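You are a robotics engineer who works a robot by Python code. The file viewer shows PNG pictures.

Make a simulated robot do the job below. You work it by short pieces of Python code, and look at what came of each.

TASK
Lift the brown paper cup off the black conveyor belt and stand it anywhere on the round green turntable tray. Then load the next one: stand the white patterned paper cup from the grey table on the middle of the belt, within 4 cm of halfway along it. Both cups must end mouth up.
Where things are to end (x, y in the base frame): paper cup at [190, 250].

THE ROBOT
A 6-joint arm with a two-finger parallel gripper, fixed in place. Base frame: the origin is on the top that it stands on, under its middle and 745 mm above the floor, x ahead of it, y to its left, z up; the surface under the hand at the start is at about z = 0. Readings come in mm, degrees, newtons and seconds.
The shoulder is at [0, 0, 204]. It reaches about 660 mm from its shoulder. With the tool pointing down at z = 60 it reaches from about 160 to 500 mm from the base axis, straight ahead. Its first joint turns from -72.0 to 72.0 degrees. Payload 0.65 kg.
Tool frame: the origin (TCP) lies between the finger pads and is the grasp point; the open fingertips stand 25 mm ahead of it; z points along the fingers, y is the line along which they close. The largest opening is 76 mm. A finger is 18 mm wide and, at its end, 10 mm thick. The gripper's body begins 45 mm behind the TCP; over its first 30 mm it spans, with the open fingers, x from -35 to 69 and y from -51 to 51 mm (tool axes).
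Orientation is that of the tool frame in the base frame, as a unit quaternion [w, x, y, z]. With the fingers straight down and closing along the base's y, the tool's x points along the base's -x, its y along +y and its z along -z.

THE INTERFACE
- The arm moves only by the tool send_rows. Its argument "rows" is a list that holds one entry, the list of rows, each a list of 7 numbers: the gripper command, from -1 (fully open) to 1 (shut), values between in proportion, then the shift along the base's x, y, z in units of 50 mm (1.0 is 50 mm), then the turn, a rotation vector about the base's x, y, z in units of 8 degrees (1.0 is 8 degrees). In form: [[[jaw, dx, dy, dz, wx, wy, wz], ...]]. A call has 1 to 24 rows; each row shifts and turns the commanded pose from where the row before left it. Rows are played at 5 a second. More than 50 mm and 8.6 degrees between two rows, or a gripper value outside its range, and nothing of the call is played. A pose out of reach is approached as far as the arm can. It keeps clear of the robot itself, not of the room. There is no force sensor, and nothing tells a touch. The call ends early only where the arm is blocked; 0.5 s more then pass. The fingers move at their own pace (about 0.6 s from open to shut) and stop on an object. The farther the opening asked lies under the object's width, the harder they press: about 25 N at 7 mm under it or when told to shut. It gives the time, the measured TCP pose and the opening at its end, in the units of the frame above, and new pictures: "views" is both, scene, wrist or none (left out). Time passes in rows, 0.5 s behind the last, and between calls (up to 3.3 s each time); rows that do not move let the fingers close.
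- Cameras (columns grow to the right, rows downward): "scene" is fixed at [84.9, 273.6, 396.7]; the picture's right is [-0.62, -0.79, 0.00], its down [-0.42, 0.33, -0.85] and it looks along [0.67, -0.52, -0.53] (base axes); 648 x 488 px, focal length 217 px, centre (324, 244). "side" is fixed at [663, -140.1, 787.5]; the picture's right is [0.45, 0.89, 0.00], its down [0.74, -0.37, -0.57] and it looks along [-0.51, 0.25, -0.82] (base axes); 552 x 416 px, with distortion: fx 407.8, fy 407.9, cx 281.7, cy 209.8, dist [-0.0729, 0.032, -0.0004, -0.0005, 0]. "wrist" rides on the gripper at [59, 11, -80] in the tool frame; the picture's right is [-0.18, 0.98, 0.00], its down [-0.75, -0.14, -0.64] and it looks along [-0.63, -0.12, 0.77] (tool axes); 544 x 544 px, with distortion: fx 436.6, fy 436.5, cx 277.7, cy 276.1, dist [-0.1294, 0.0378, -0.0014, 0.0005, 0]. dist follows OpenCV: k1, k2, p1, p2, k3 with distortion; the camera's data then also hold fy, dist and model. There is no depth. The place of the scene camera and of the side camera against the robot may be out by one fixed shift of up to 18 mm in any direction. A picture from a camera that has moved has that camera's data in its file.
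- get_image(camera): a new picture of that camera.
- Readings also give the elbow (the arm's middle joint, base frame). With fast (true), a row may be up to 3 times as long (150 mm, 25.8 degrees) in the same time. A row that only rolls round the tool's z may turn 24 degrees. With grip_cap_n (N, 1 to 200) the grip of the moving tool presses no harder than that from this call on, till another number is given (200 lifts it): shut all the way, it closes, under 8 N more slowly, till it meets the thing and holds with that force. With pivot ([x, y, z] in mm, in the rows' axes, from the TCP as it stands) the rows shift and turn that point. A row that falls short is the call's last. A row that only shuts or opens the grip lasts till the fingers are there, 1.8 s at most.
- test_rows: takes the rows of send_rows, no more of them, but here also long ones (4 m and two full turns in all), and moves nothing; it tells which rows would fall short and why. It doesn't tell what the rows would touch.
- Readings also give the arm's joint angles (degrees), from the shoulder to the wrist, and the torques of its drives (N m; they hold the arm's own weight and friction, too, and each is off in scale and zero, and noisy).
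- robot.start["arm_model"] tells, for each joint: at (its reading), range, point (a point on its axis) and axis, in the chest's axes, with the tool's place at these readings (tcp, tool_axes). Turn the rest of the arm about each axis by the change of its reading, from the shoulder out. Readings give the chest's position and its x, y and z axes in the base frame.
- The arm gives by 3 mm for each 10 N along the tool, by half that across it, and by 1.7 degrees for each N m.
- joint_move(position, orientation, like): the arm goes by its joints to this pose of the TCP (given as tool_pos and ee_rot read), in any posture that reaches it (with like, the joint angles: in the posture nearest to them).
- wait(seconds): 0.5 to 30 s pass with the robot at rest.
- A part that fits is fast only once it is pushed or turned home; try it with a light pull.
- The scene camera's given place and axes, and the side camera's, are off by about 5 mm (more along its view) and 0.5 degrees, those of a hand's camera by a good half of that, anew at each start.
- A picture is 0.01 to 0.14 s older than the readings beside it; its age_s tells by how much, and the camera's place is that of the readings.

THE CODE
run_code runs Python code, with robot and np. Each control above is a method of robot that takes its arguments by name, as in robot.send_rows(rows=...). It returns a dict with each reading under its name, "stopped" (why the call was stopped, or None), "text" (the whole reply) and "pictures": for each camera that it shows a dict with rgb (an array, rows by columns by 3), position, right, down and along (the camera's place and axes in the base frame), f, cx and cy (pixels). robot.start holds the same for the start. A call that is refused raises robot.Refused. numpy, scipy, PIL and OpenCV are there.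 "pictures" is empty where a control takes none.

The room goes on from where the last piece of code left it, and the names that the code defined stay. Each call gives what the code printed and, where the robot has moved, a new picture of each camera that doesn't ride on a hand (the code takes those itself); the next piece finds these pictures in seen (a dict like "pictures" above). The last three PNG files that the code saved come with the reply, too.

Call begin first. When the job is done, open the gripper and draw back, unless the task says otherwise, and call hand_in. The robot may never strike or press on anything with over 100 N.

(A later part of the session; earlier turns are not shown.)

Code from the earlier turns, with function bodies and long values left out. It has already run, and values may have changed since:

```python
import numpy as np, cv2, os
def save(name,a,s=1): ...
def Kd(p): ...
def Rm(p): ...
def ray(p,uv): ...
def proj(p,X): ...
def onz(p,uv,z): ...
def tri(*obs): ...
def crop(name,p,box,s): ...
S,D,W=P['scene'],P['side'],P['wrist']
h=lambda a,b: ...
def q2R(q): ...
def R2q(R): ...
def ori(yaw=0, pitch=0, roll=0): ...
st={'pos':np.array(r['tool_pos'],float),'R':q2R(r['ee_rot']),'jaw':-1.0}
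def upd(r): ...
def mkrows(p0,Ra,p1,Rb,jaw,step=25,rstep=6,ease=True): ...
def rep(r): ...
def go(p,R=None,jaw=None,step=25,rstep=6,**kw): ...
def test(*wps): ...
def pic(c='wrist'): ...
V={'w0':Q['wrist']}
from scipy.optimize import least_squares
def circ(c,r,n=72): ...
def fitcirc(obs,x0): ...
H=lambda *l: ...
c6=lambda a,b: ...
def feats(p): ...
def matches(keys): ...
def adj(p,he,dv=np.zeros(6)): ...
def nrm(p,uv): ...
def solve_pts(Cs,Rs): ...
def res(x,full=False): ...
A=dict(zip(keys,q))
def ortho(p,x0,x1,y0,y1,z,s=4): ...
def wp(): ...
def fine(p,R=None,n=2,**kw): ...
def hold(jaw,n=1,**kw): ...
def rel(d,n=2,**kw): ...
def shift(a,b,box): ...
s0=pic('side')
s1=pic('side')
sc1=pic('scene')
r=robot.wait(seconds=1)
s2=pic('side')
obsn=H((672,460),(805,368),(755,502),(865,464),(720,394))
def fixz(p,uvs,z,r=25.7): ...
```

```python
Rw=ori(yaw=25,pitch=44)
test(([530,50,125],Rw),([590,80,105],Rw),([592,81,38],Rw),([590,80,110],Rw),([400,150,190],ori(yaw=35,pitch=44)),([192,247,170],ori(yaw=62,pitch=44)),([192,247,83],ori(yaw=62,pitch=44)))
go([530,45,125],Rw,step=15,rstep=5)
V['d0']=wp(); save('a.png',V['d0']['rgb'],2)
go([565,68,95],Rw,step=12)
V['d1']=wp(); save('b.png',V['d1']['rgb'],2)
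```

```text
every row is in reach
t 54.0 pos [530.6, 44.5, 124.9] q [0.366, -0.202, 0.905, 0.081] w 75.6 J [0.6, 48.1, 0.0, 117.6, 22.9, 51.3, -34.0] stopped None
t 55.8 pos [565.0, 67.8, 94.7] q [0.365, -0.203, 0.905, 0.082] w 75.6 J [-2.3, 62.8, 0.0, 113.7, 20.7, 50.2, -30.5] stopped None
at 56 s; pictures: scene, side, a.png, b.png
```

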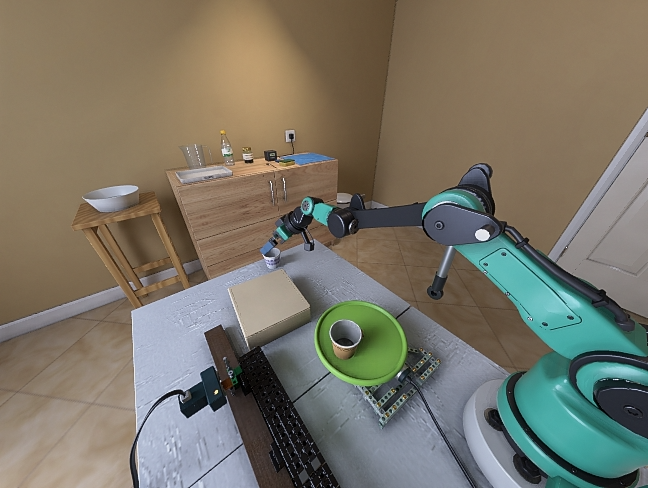

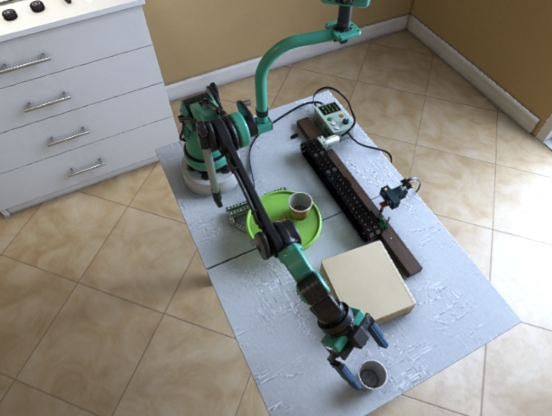

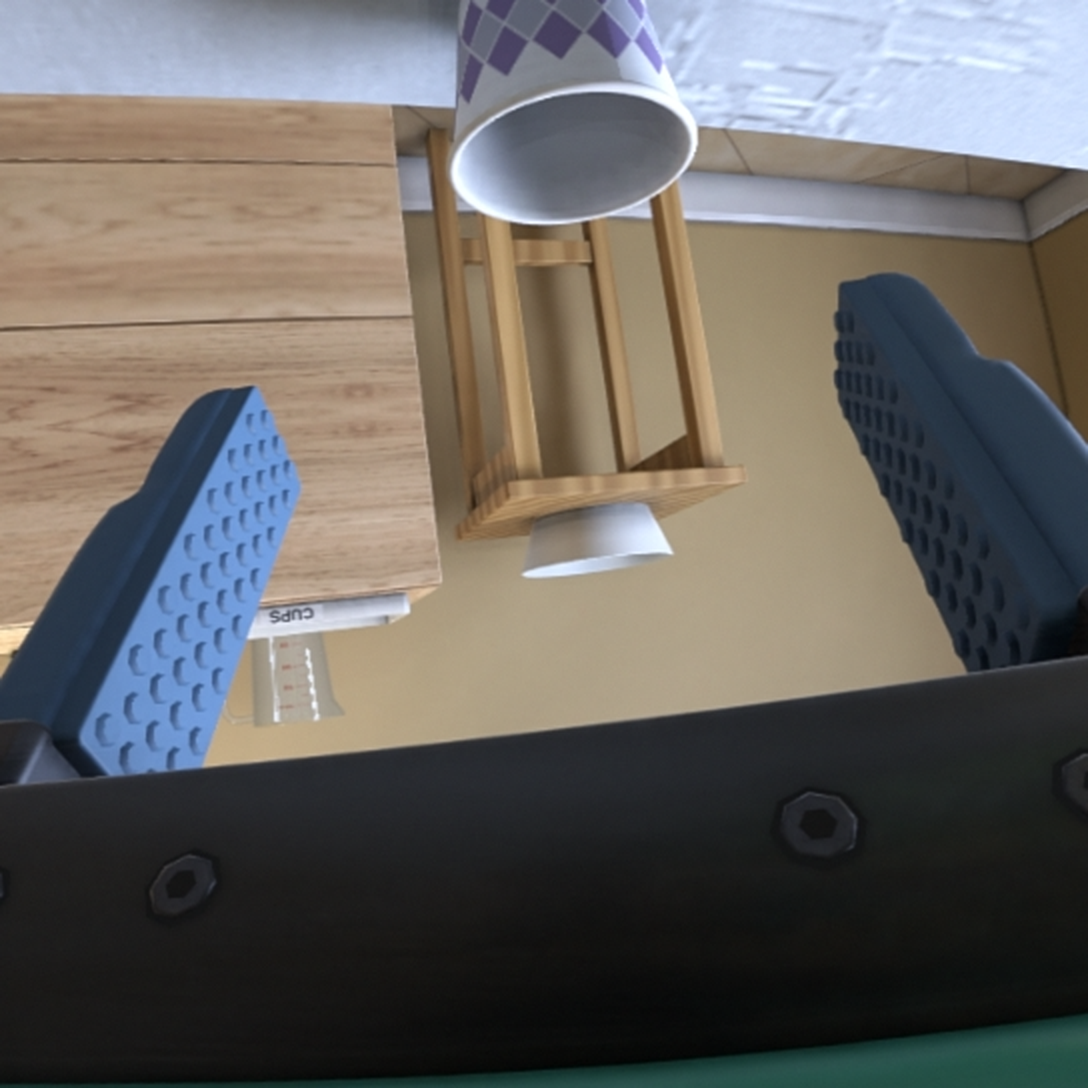

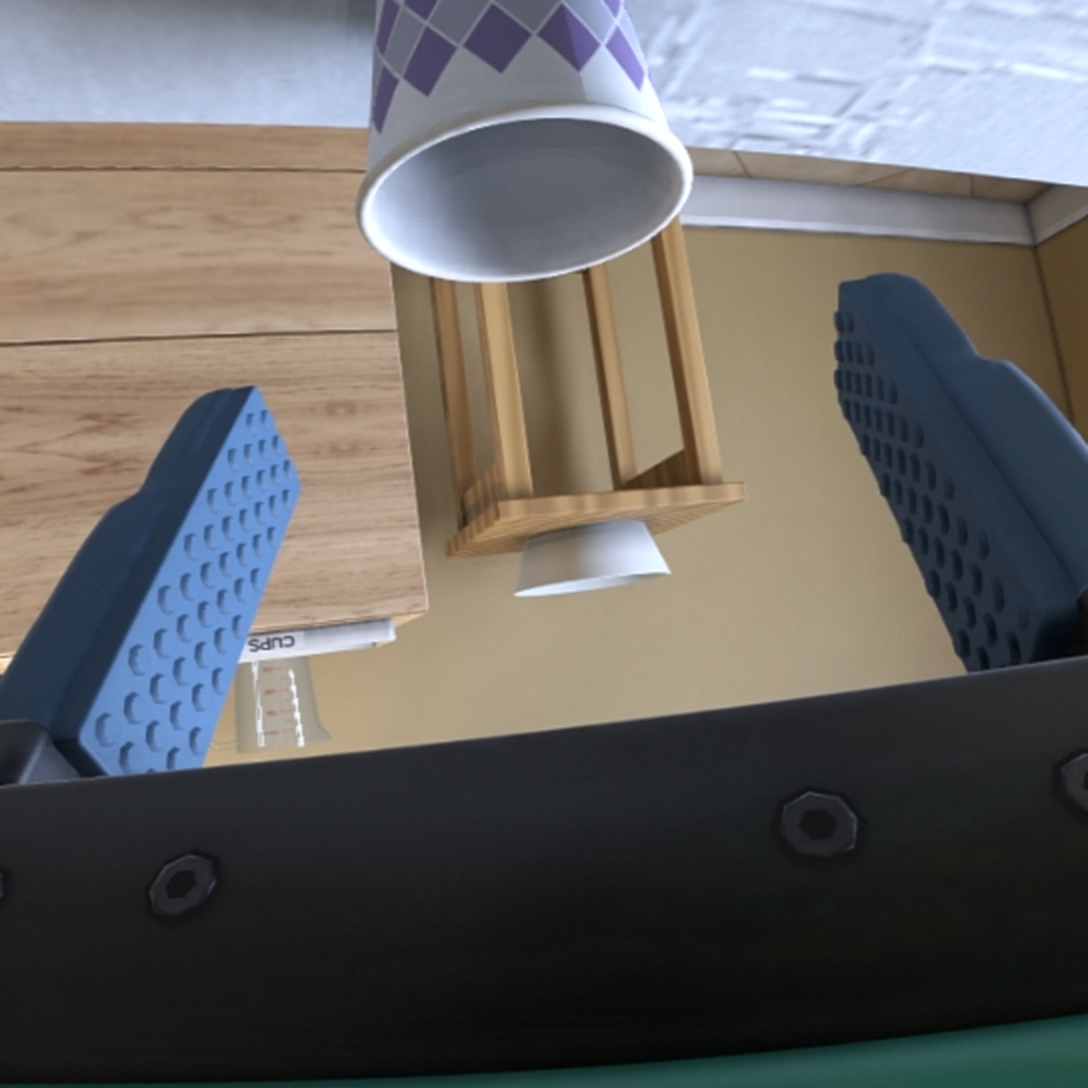

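```python
o0=H((449,170),(698,135),(590,82),(550,224)); o1=H((357,208),(693,175),(560,102),(495,282))
cw,e=fitcirc([(V['c4'],obsn),(V['d0'],o0),(V['d1'],o1)],[590,80,44,25.7]); print(cw,e)
print(fixz(V['d1'],o1,44.4),fixz(V['d0'],o0,44.4))
go([cw[0]-12,cw[1]-5.6,64],Rw,step=10)
V['d2']=wp()
def overlay(name,p,c,r):
    im=cv2.resize(p['rgb'],None,fx=2,fy=2,interpolation=cv2.INTER_CUBIC)
    for uv in proj(p,circ(c,r)): cv2.circle(im,(int(uv[0]*2+.5),int(uv[1]*2+.5)),2,(255,0,0),-1)
    save(name,im)
overlay('a.png',V['d2'],cw[:3],cw[3])
crop('b.png',pic('side'),(270,230,450,416),5)
crop('c.png',pic('scene'),(220,180,360,300),7)
```

```text
[592.2  80.   42.7  26.3] [-1.3 -0.4  0.4  0.4 -0.7 -1.9  0.9  0.7 -0.2  1.7 -1.4  1.1  1.2]
(array([589.5,  78.4]), array([0. , 0.1, 0.7, 0.7])) (array([589.2,  79.2]), array([-0.1, -0. ,  0.3,  0.3]))
t 57.4 pos [579.9, 74.4, 64.6] q [0.366, -0.202, 0.905, 0.081] w 75.6 J [-3.0, 73.5, 0.0, 112.6, 20.1, 50.0, -29.5] stopped None
at 57 s; pictures: scene, side, a.png, b.png, c.png
```

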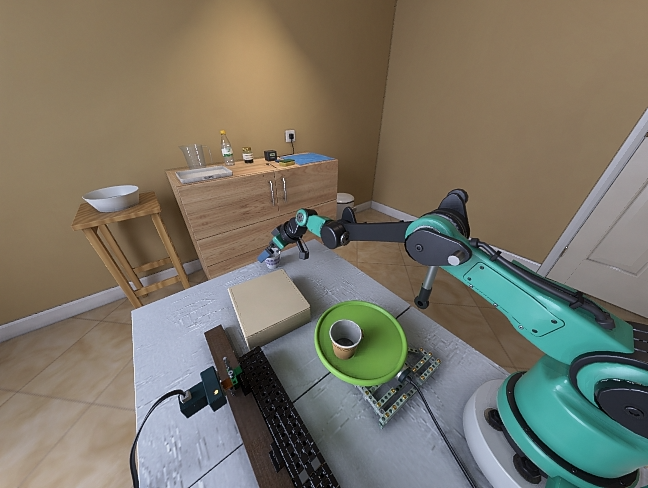

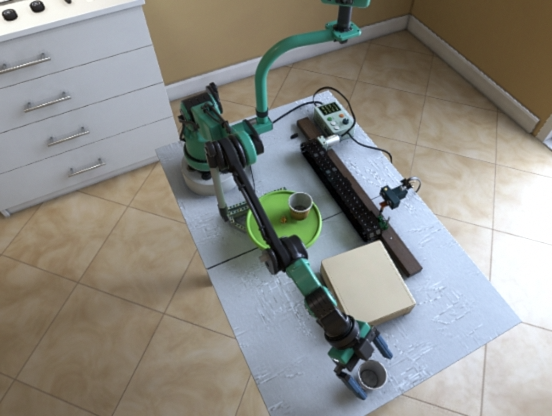

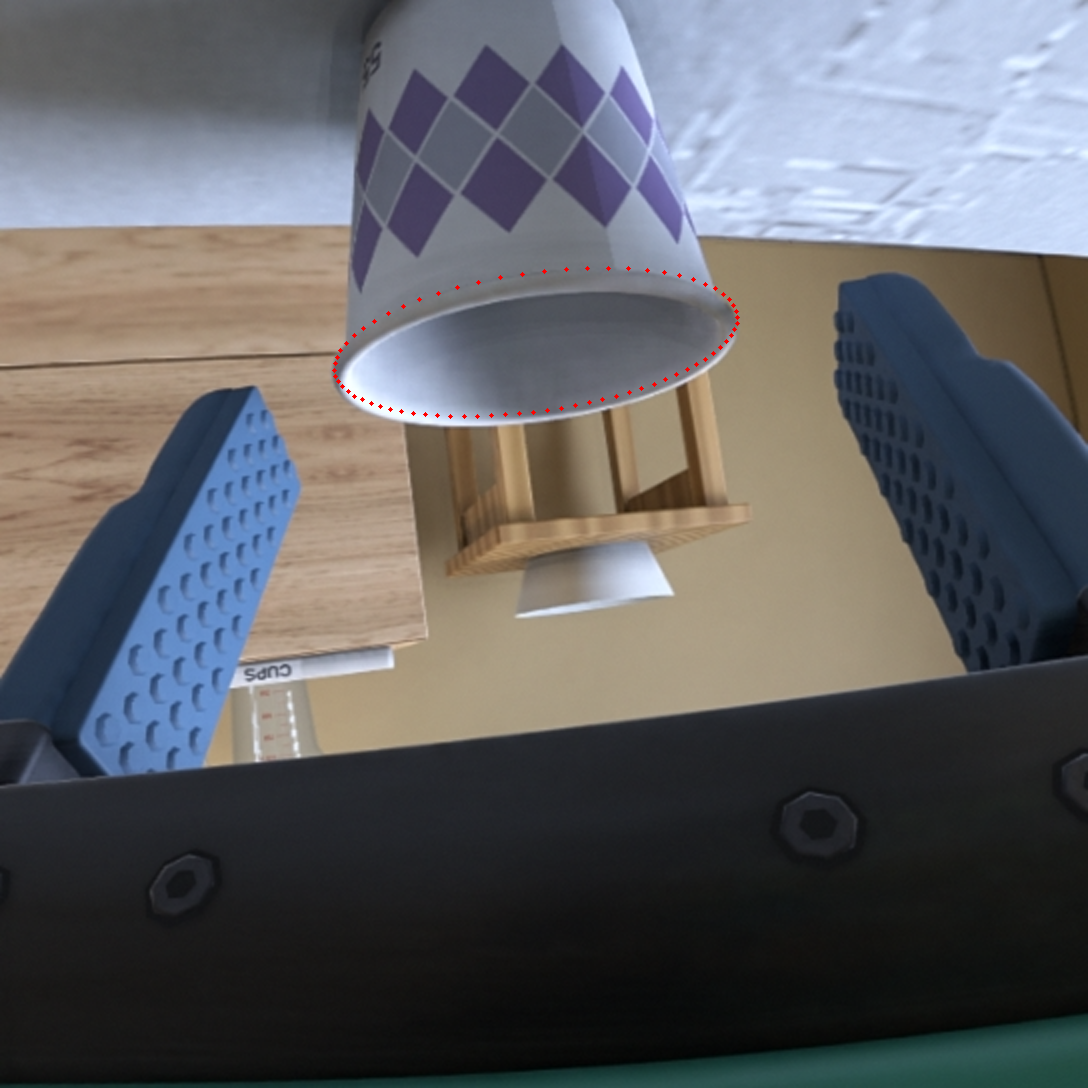

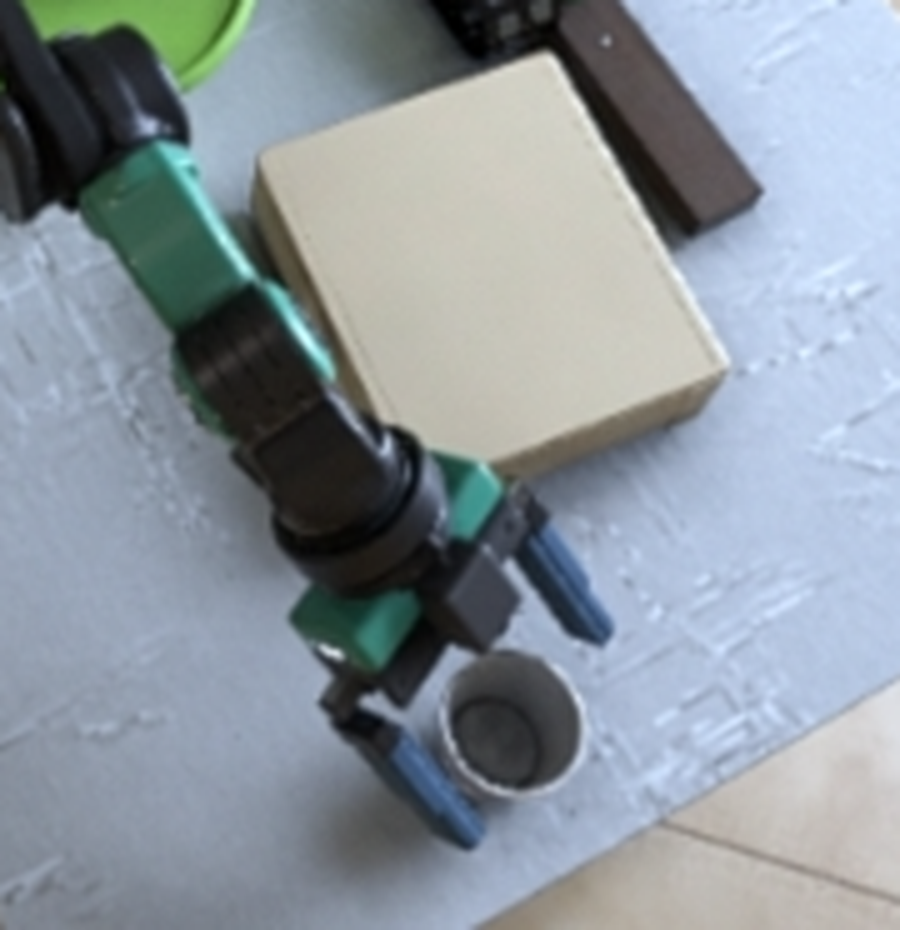

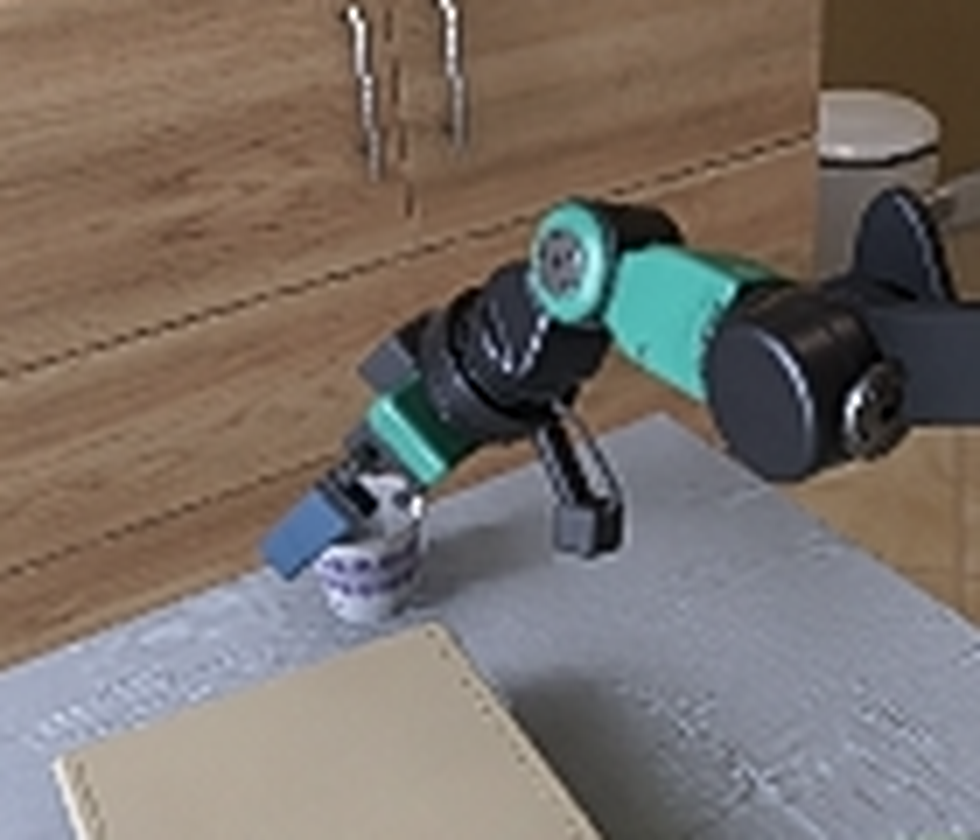

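```python
o2=H((333,376),(739,324),(600,277),(480,426))
cw,e=fitcirc([(V['c4'],obsn),(V['d0'],o0),(V['d1'],o1),(V['d2'],o2)],[590,80,44,25.7]); print(cw,e)
print('rod end',tri((seen['side'],(223,213)),(seen['scene'],(423,302))))
tgt=np.array([cw[0]+0.5,cw[1]+0.2,cw[2]-2.5])
test((tgt,Rw))
go(tgt,Rw,step=7)
V['d3']=wp()
overlay('a.png',V['d3'],cw[:3],cw[3])
crop('b.png',pic('side'),(270,230,450,416),5)
crop('c.png',pic('scene'),(220,180,360,300),7)
```

```text
[588.4  78.5  45.2  25.6] [-2.  -0.2  0.7  1.4 -1.  -1.   0.7  1.1 -0.1  1.5 -1.7  1.9  0.4 -0.4
 -0.3  0.1  1.3]
rod end (array([192.9, -39.7,  96.8]), [0.1, 0.1])
every row is in reach
t 58.9 pos [589.3, 79.3, 42.1] q [0.366, -0.2, 0.905, 0.081] w 75.6 J [-3.6, 81.8, 0.0, 110.4, 19.2, 49.6, -28.2] stopped None
at 59 s; pictures: scene, side, a.png, b.png, c.png
```

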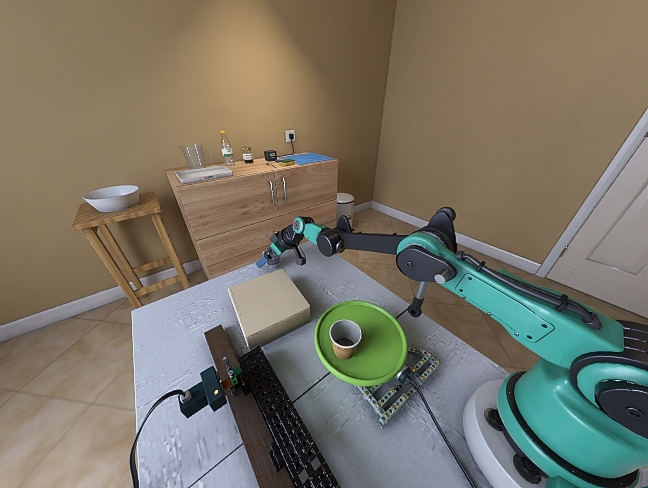

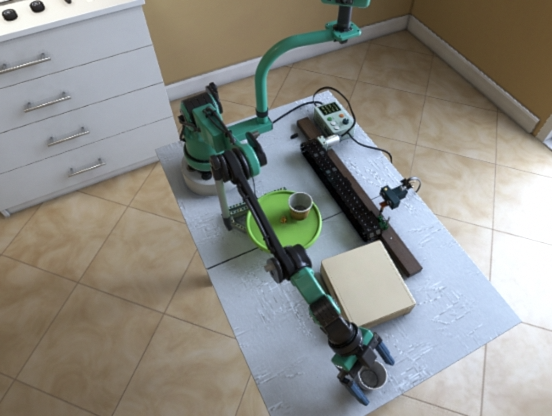

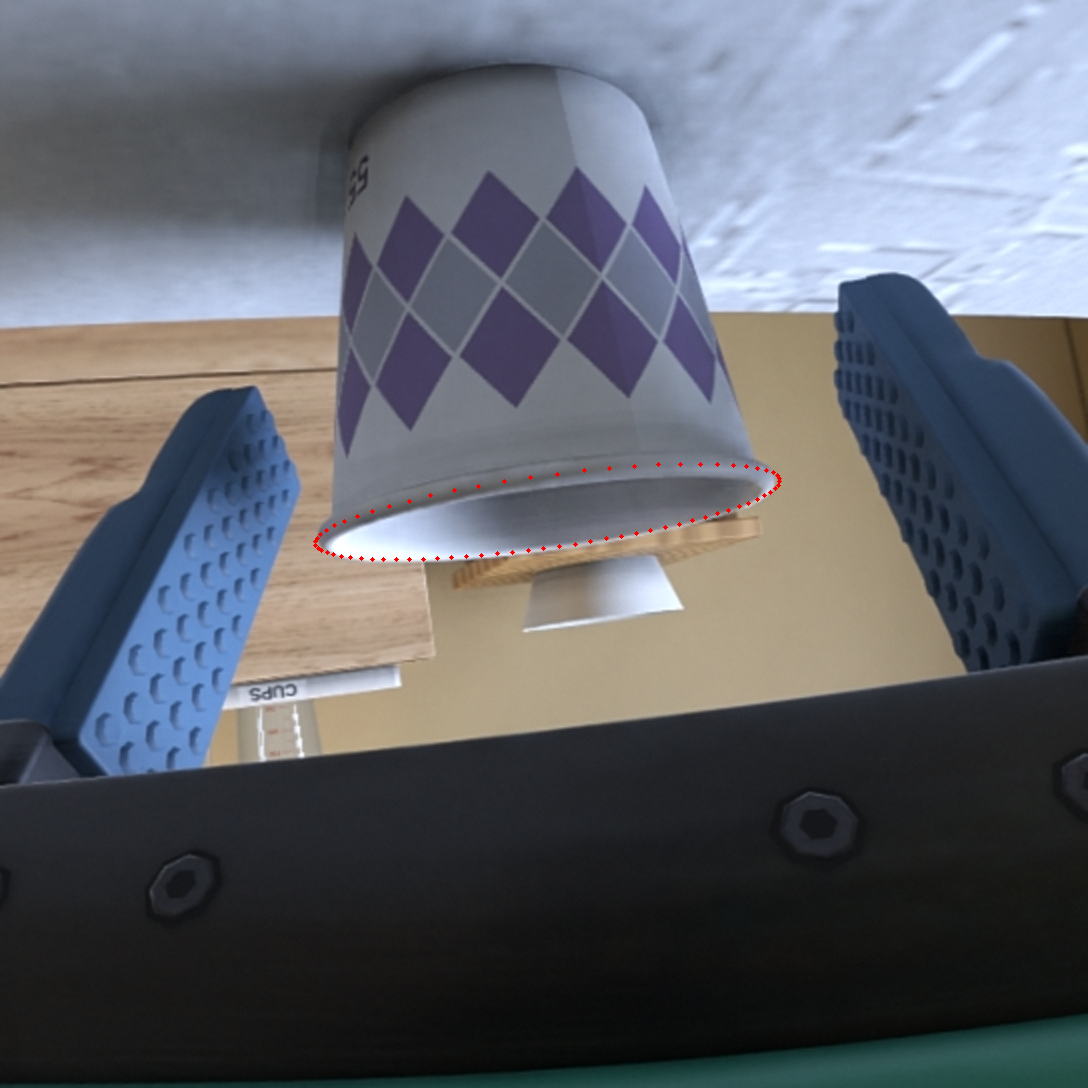

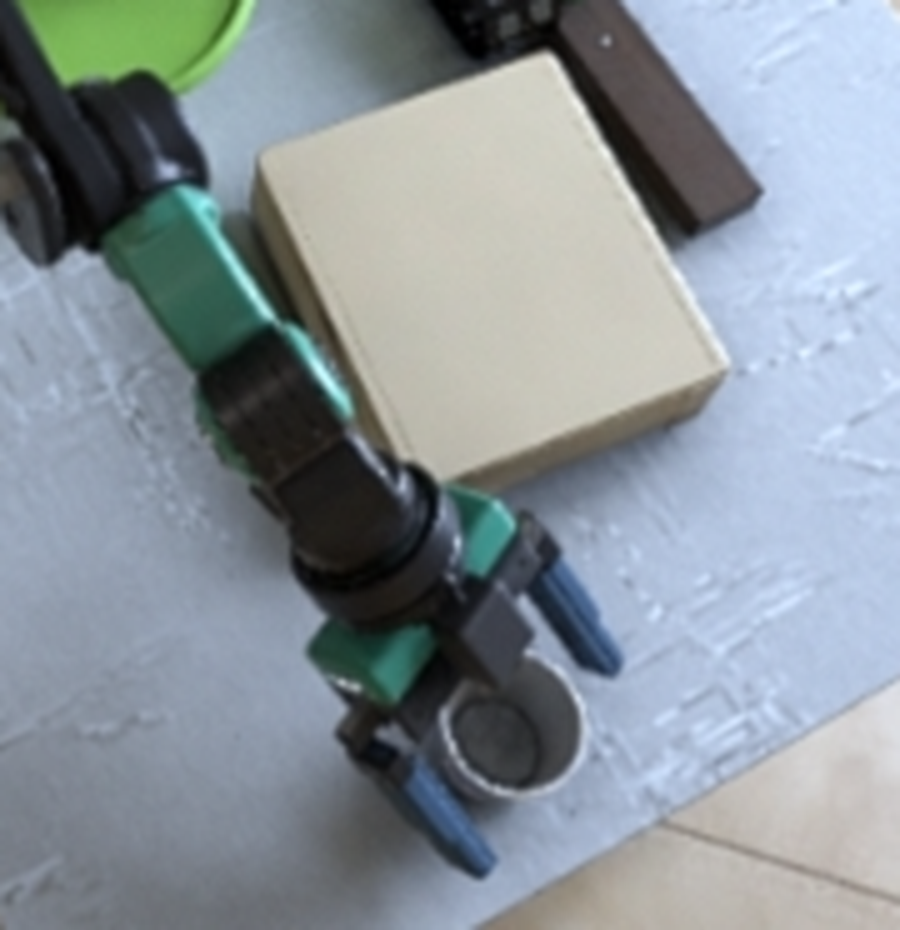

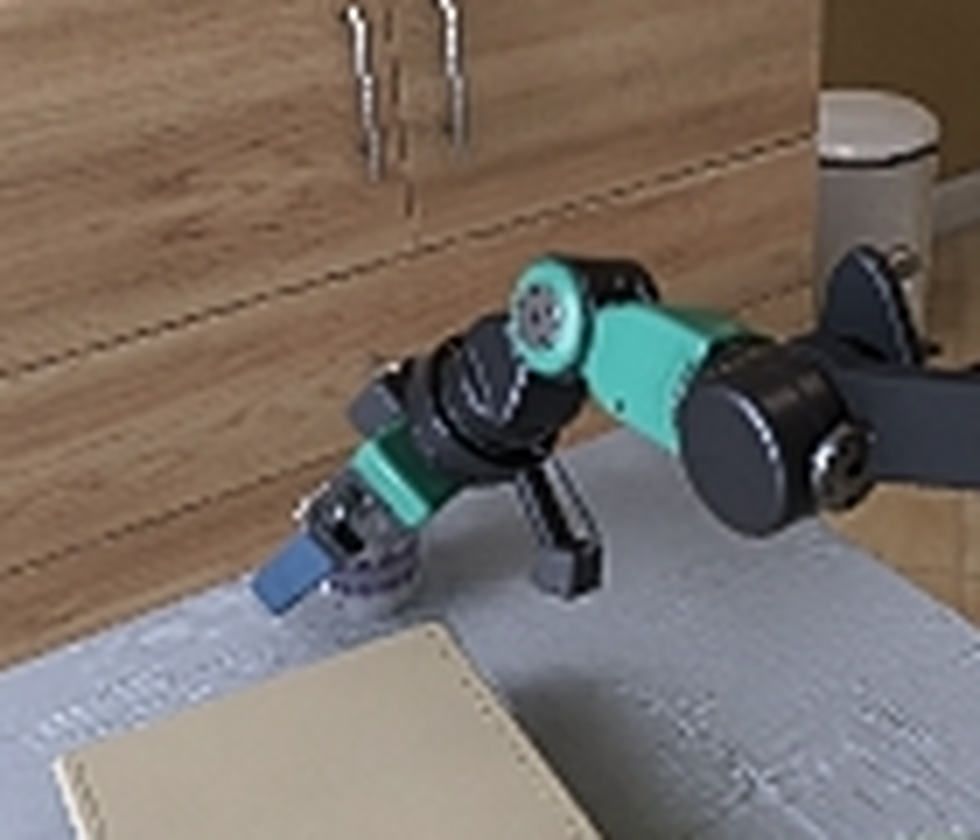

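```python
hold(-0.55,2,grip_cap_n=2)
hold(1,7,grip_cap_n=2)
k1=wp(); zg2=st['pos'].copy(); save('a.png',k1['rgb'],2)
```

```text
t 61.5 pos [589.3, 79.4, 42.1] q [0.366, -0.2, 0.905, 0.081] w 62.9 J [-3.6, 81.8, 0.0, 110.4, 19.2, 49.6, -28.2] stopped None
t 64.3 pos [589.3, 79.4, 42.3] q [0.366, -0.2, 0.905, 0.081] w 49.2 J [-3.6, 81.7, 0.0, 110.4, 19.2, 49.6, -28.2] stopped None
at 64 s; pictures: scene, side, a.png
```

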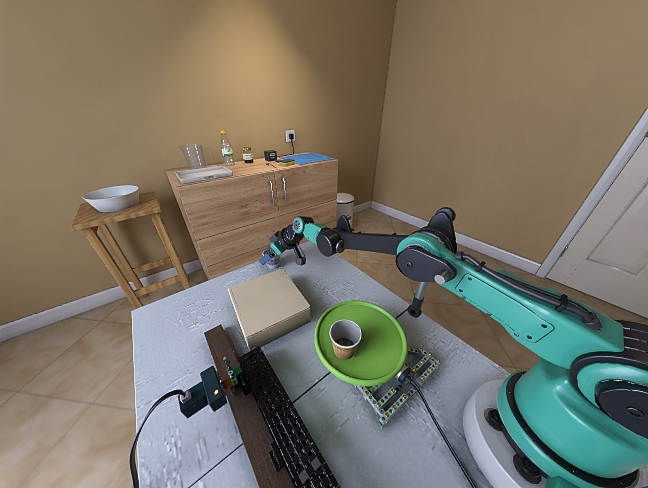

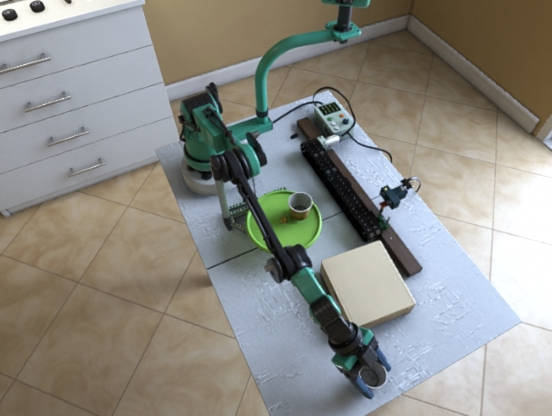

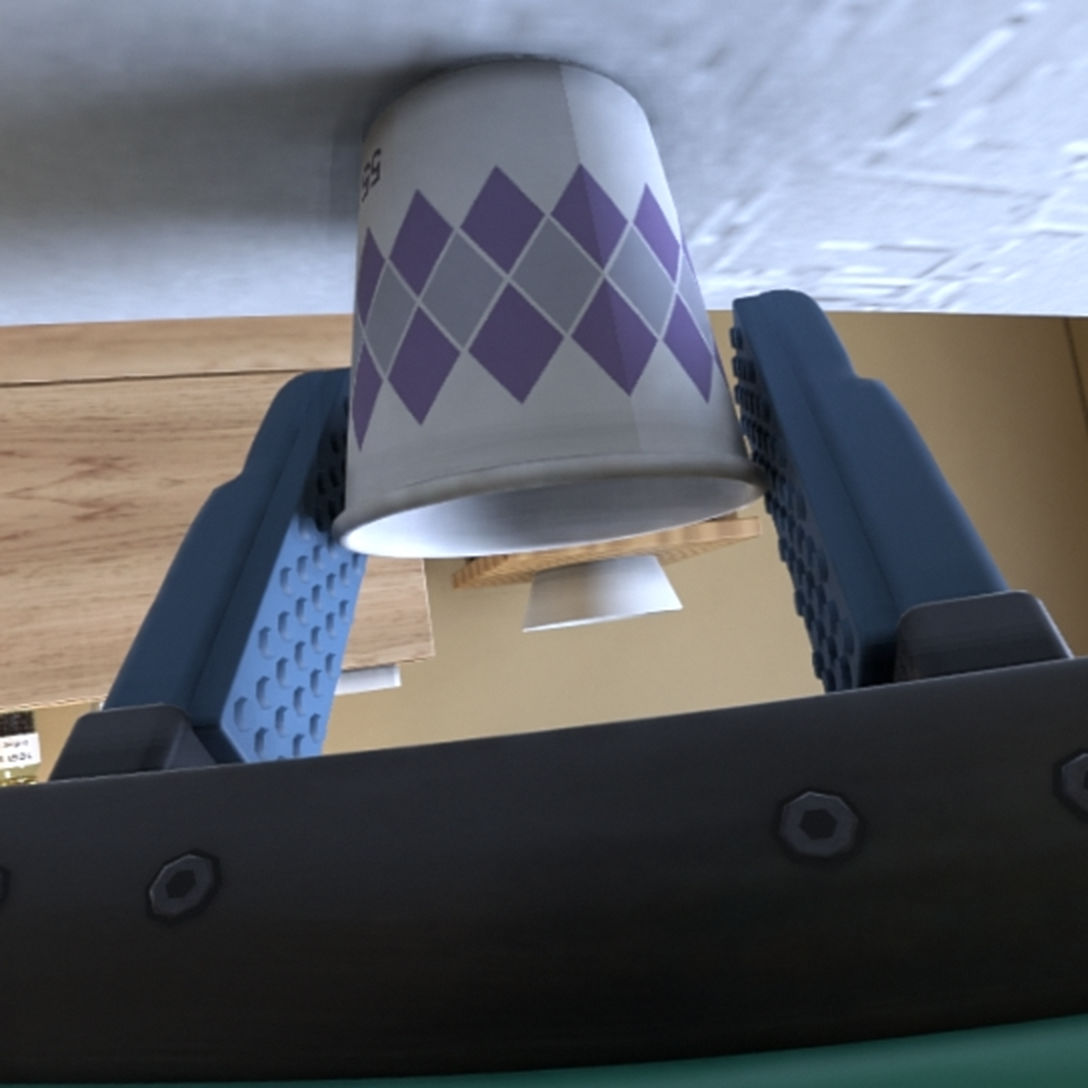

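```python
bx2=(200,70,330,215)
go([586,78,100],Rw,step=10)
k2=wp(); print(shift(k1,k2,bx2))
test(([450,70,190],Rw),([340,170,190],ori(yaw=42,pitch=44)),([192,247,170],ori(yaw=62,pitch=44)),([192,247,85],ori(yaw=62,pitch=44)))
go([450,70,190],Rw,step=18)
k3=wp(); print(shift(k1,k3,bx2)); save('a.png',k3['rgb'],2)
```

```text
t 66.9 pos [585.3, 76.5, 100.3] q [0.365, -0.198, 0.906, 0.081] w 46.6 J [-3.5, 70.7, 0.0, 104.4, 19.2, 49.7, -28.3] stopped None
[28.38 29.23]
every row is in reach
t 69.9 pos [450.7, 71.2, 189.9] q [0.366, -0.201, 0.905, 0.084] w 0.1 J [-3.5, 19.0, 0.0, 114.4, 19.9, 49.8, -29.0] stopped None
[ 5.78 15.71]
at 70 s; pictures: scene, side, a.png
```

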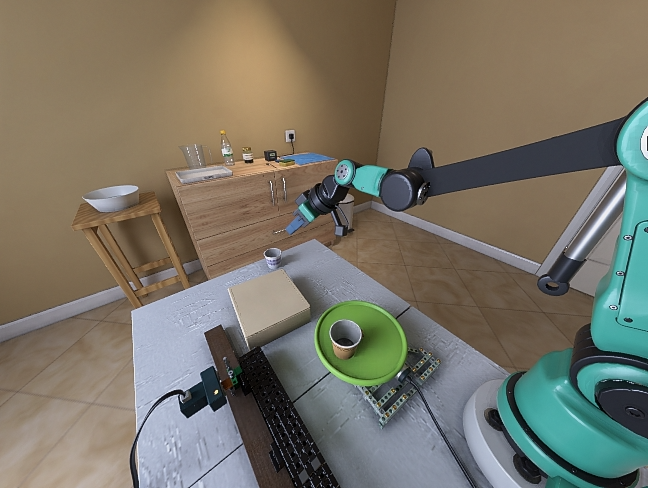

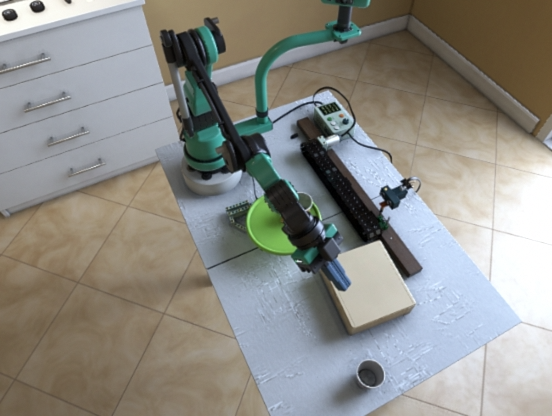

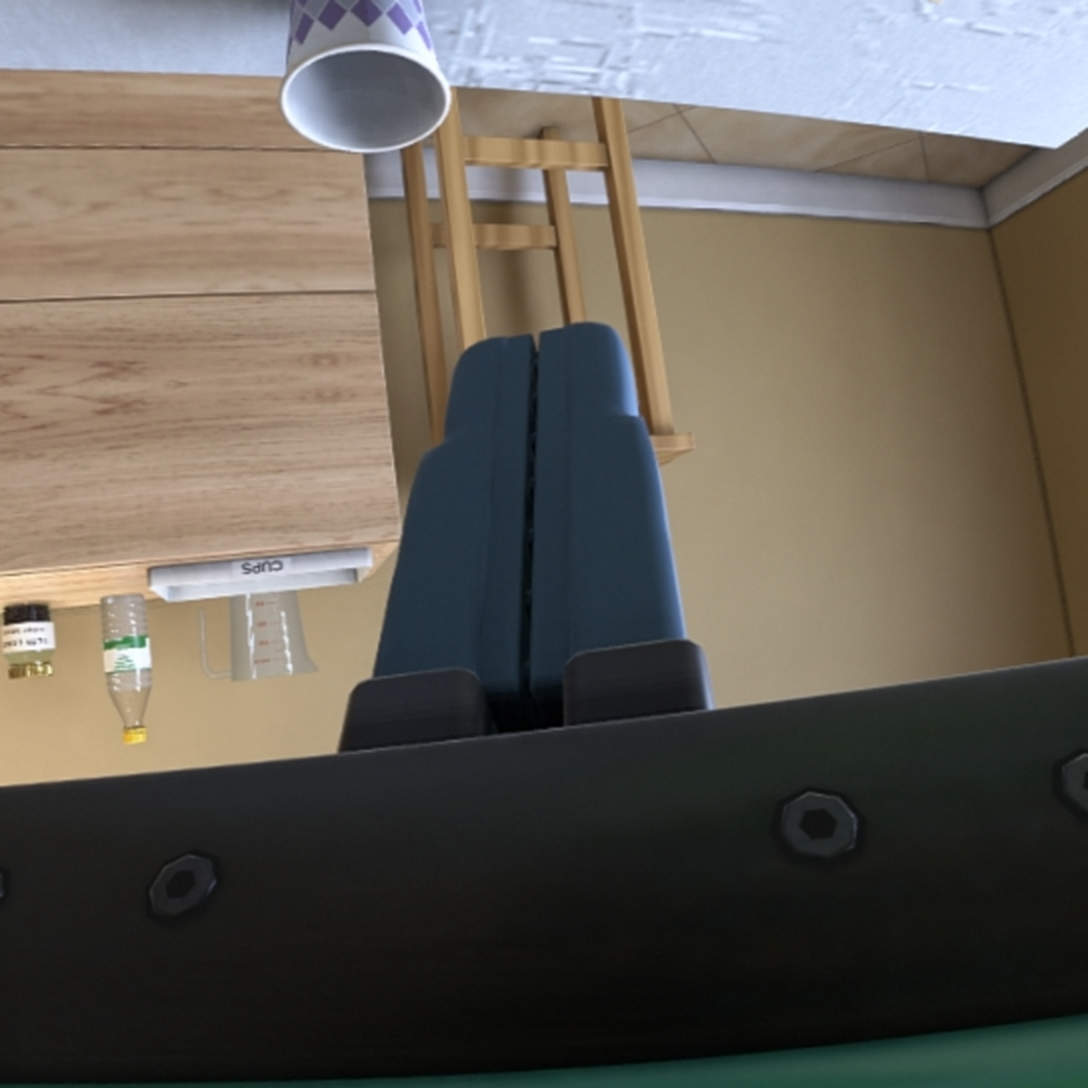

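```python
save('a.png',k2['rgb'],2)
s3=pic('side'); crop('b.png',s3,(320,330,420,416),8)
print(shift(s2,s3,(350,352,395,397)))
print(fixz(k3,H((279,100),(452,95),(365,43),(365,153)),44.5))
```

```text
[-1.99 -0.89]
(array([586. ,  78.2]), array([-0.7, -0.7,  0.3,  0.1]))
at 70 s; pictures: a.png, b.png
```

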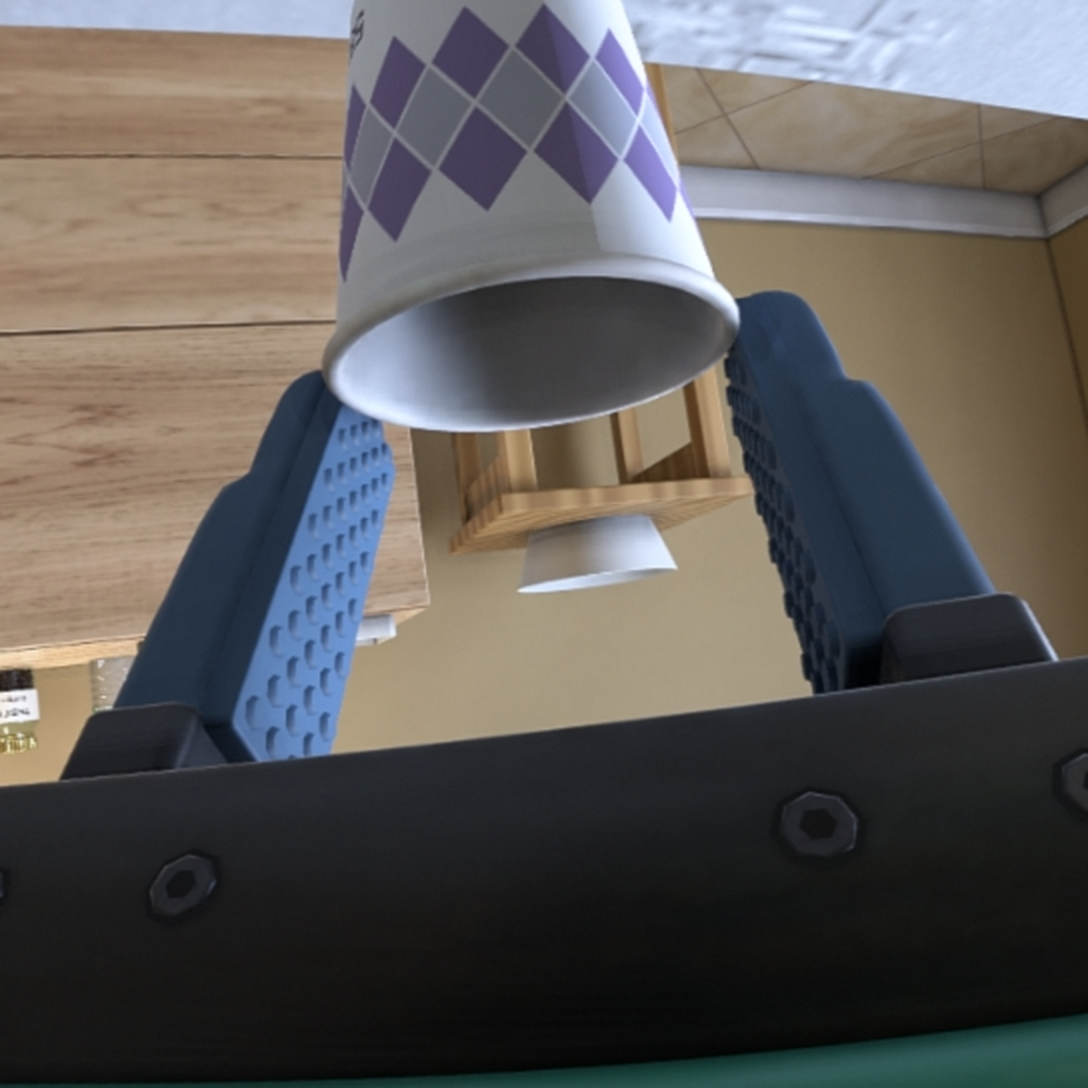

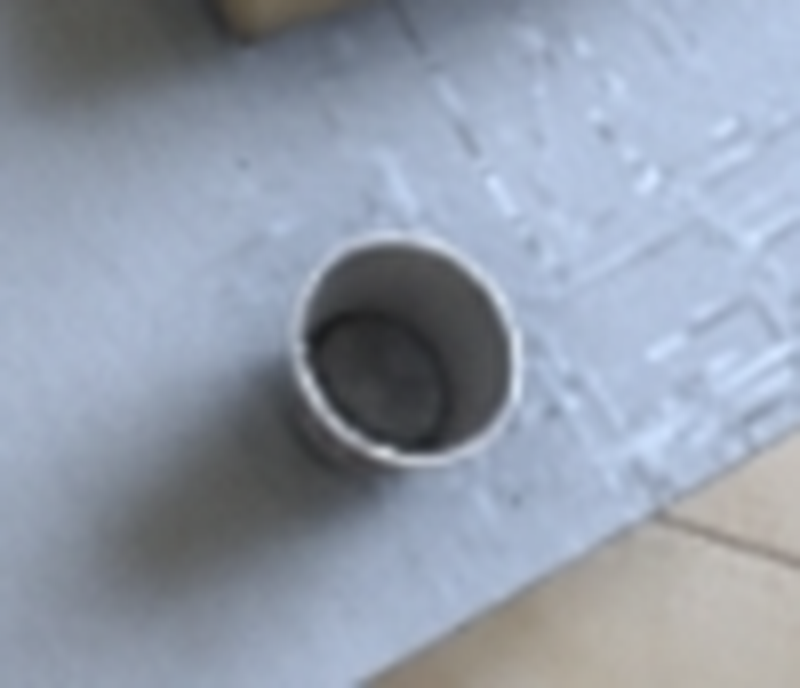

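```python
hold(-1,3)
Rv=ori(yaw=10,pitch=20)
test(([530,70,135],Rv))
go([530,70,135],Rv,step=18,rstep=5)
V['e0']=wp(); save('a.png',V['e0']['rgb'],2)
print(st['r']['joint torques'])
```

```text
t 71.2 pos [450.7, 70.8, 189.8] q [0.366, -0.202, 0.905, 0.083] w 75.5 J [-3.5, 19.0, 0.0, 114.4, 19.9, 49.8, -29.0] stopped None
every row is in reach
t 73.3 pos [528.4, 70.2, 134.7] q [0.173, -0.087, 0.981, 0.015] w 75.5 J [-7.2, 62.8, 0.0, 91.1, 1.1, 70.0, -3.2] stopped None
[0.16, -10.58, -0.1, -4.2, 0.02, -0.28, -0.05]
at 73 s; pictures: scene, side, a.png
```

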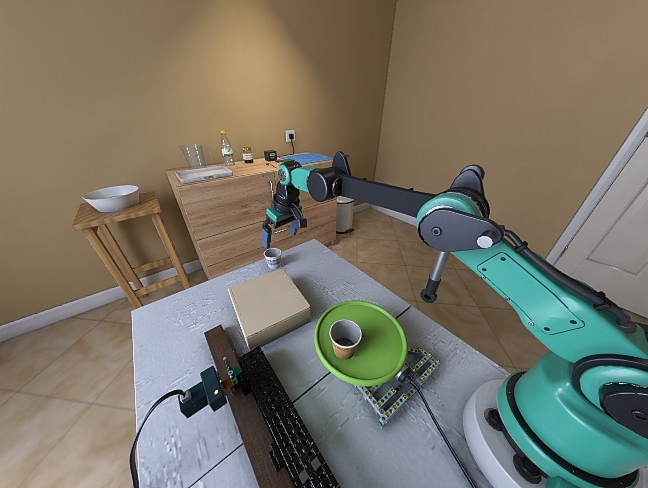

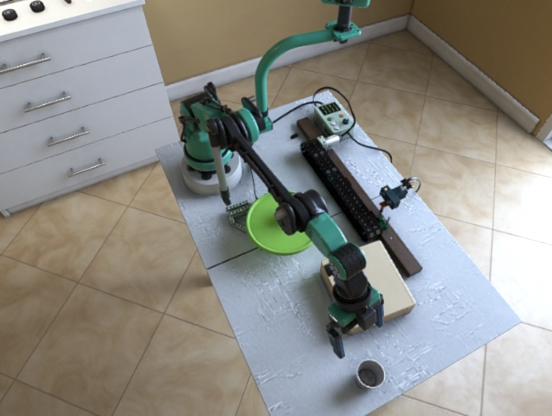

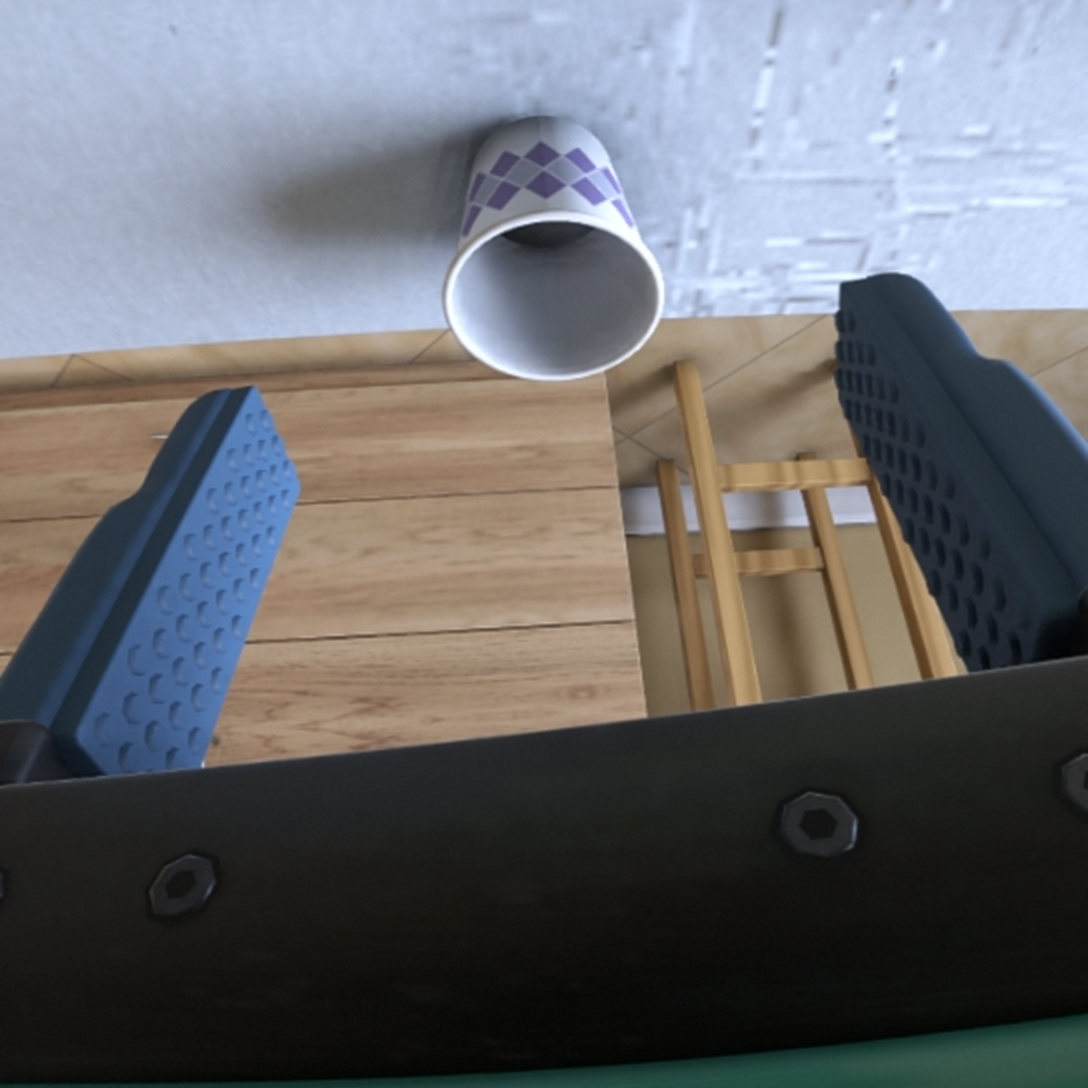

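```python
oe=H((442,298),(664,290),(550,211),(553,380),(475,237),(635,242),(470,355),(630,355))
print(fixz(V['e0'],oe,44.5)); print(fitcirc([(V['e0'],oe),(k3,H((279,100),(452,95),(365,43),(365,153)))],[586,78,44.5,25.6]))
save('b.png',ortho(V['e0'],550,625,40,115,44.5,8))
Rw=ori(yaw=25,pitch=45)
test(([562,67,95],Rw),([590,80,35],Rw),([590,80,110],Rw),([400,150,190],ori(yaw=35,pitch=45)),([194,249,170],ori(yaw=62,pitch=45)),([194,249,77],ori(yaw=62,pitch=45)))
go([545,60,115],Rw,step=15,rstep=5)
go([574,72.5,66],Rw,step=10)
V['e1']=wp(); overlay('a.png',V['e1'],[586,78,44.5],25.6)
```

```text
(array([587. ,  76.3]), array([-0.9, -0.6,  0.1, -0.5,  0. , -1.5, -1.1, -0.1]))
(array([586.5,  76.7,  44.6,  25.1]), array([ 0.1, -1.1,  0.8,  0.6,  1.4, -3.1,  0.2,  0.7, -2.7,  2.6,  1.9,
        0.2]))
would fall short: row 6 (row 6: joint 3 at its end (1 is at the shoulder); short by 5.0 mm and 0.0 degrees; no clear posture reaches the last pose from here; it does with the tool turned by [-13.0, -2.0, -8.0] degrees about the base axes)
t 75.4 pos [547.9, 60.4, 117.0] q [0.373, -0.197, 0.903, 0.08] w 75.5 J [-1.5, 53.7, 0.0, 116.2, 21.2, 49.5, -31.1] stopped None
t 77.4 pos [574.6, 71.3, 66.3] q [0.374, -0.2, 0.902, 0.083] w 75.5 J [-2.8, 70.2, 0.0, 116.4, 20.8, 49.1, -30.1] stopped None
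at 77 s; pictures: scene, side, b.png, a.png
```

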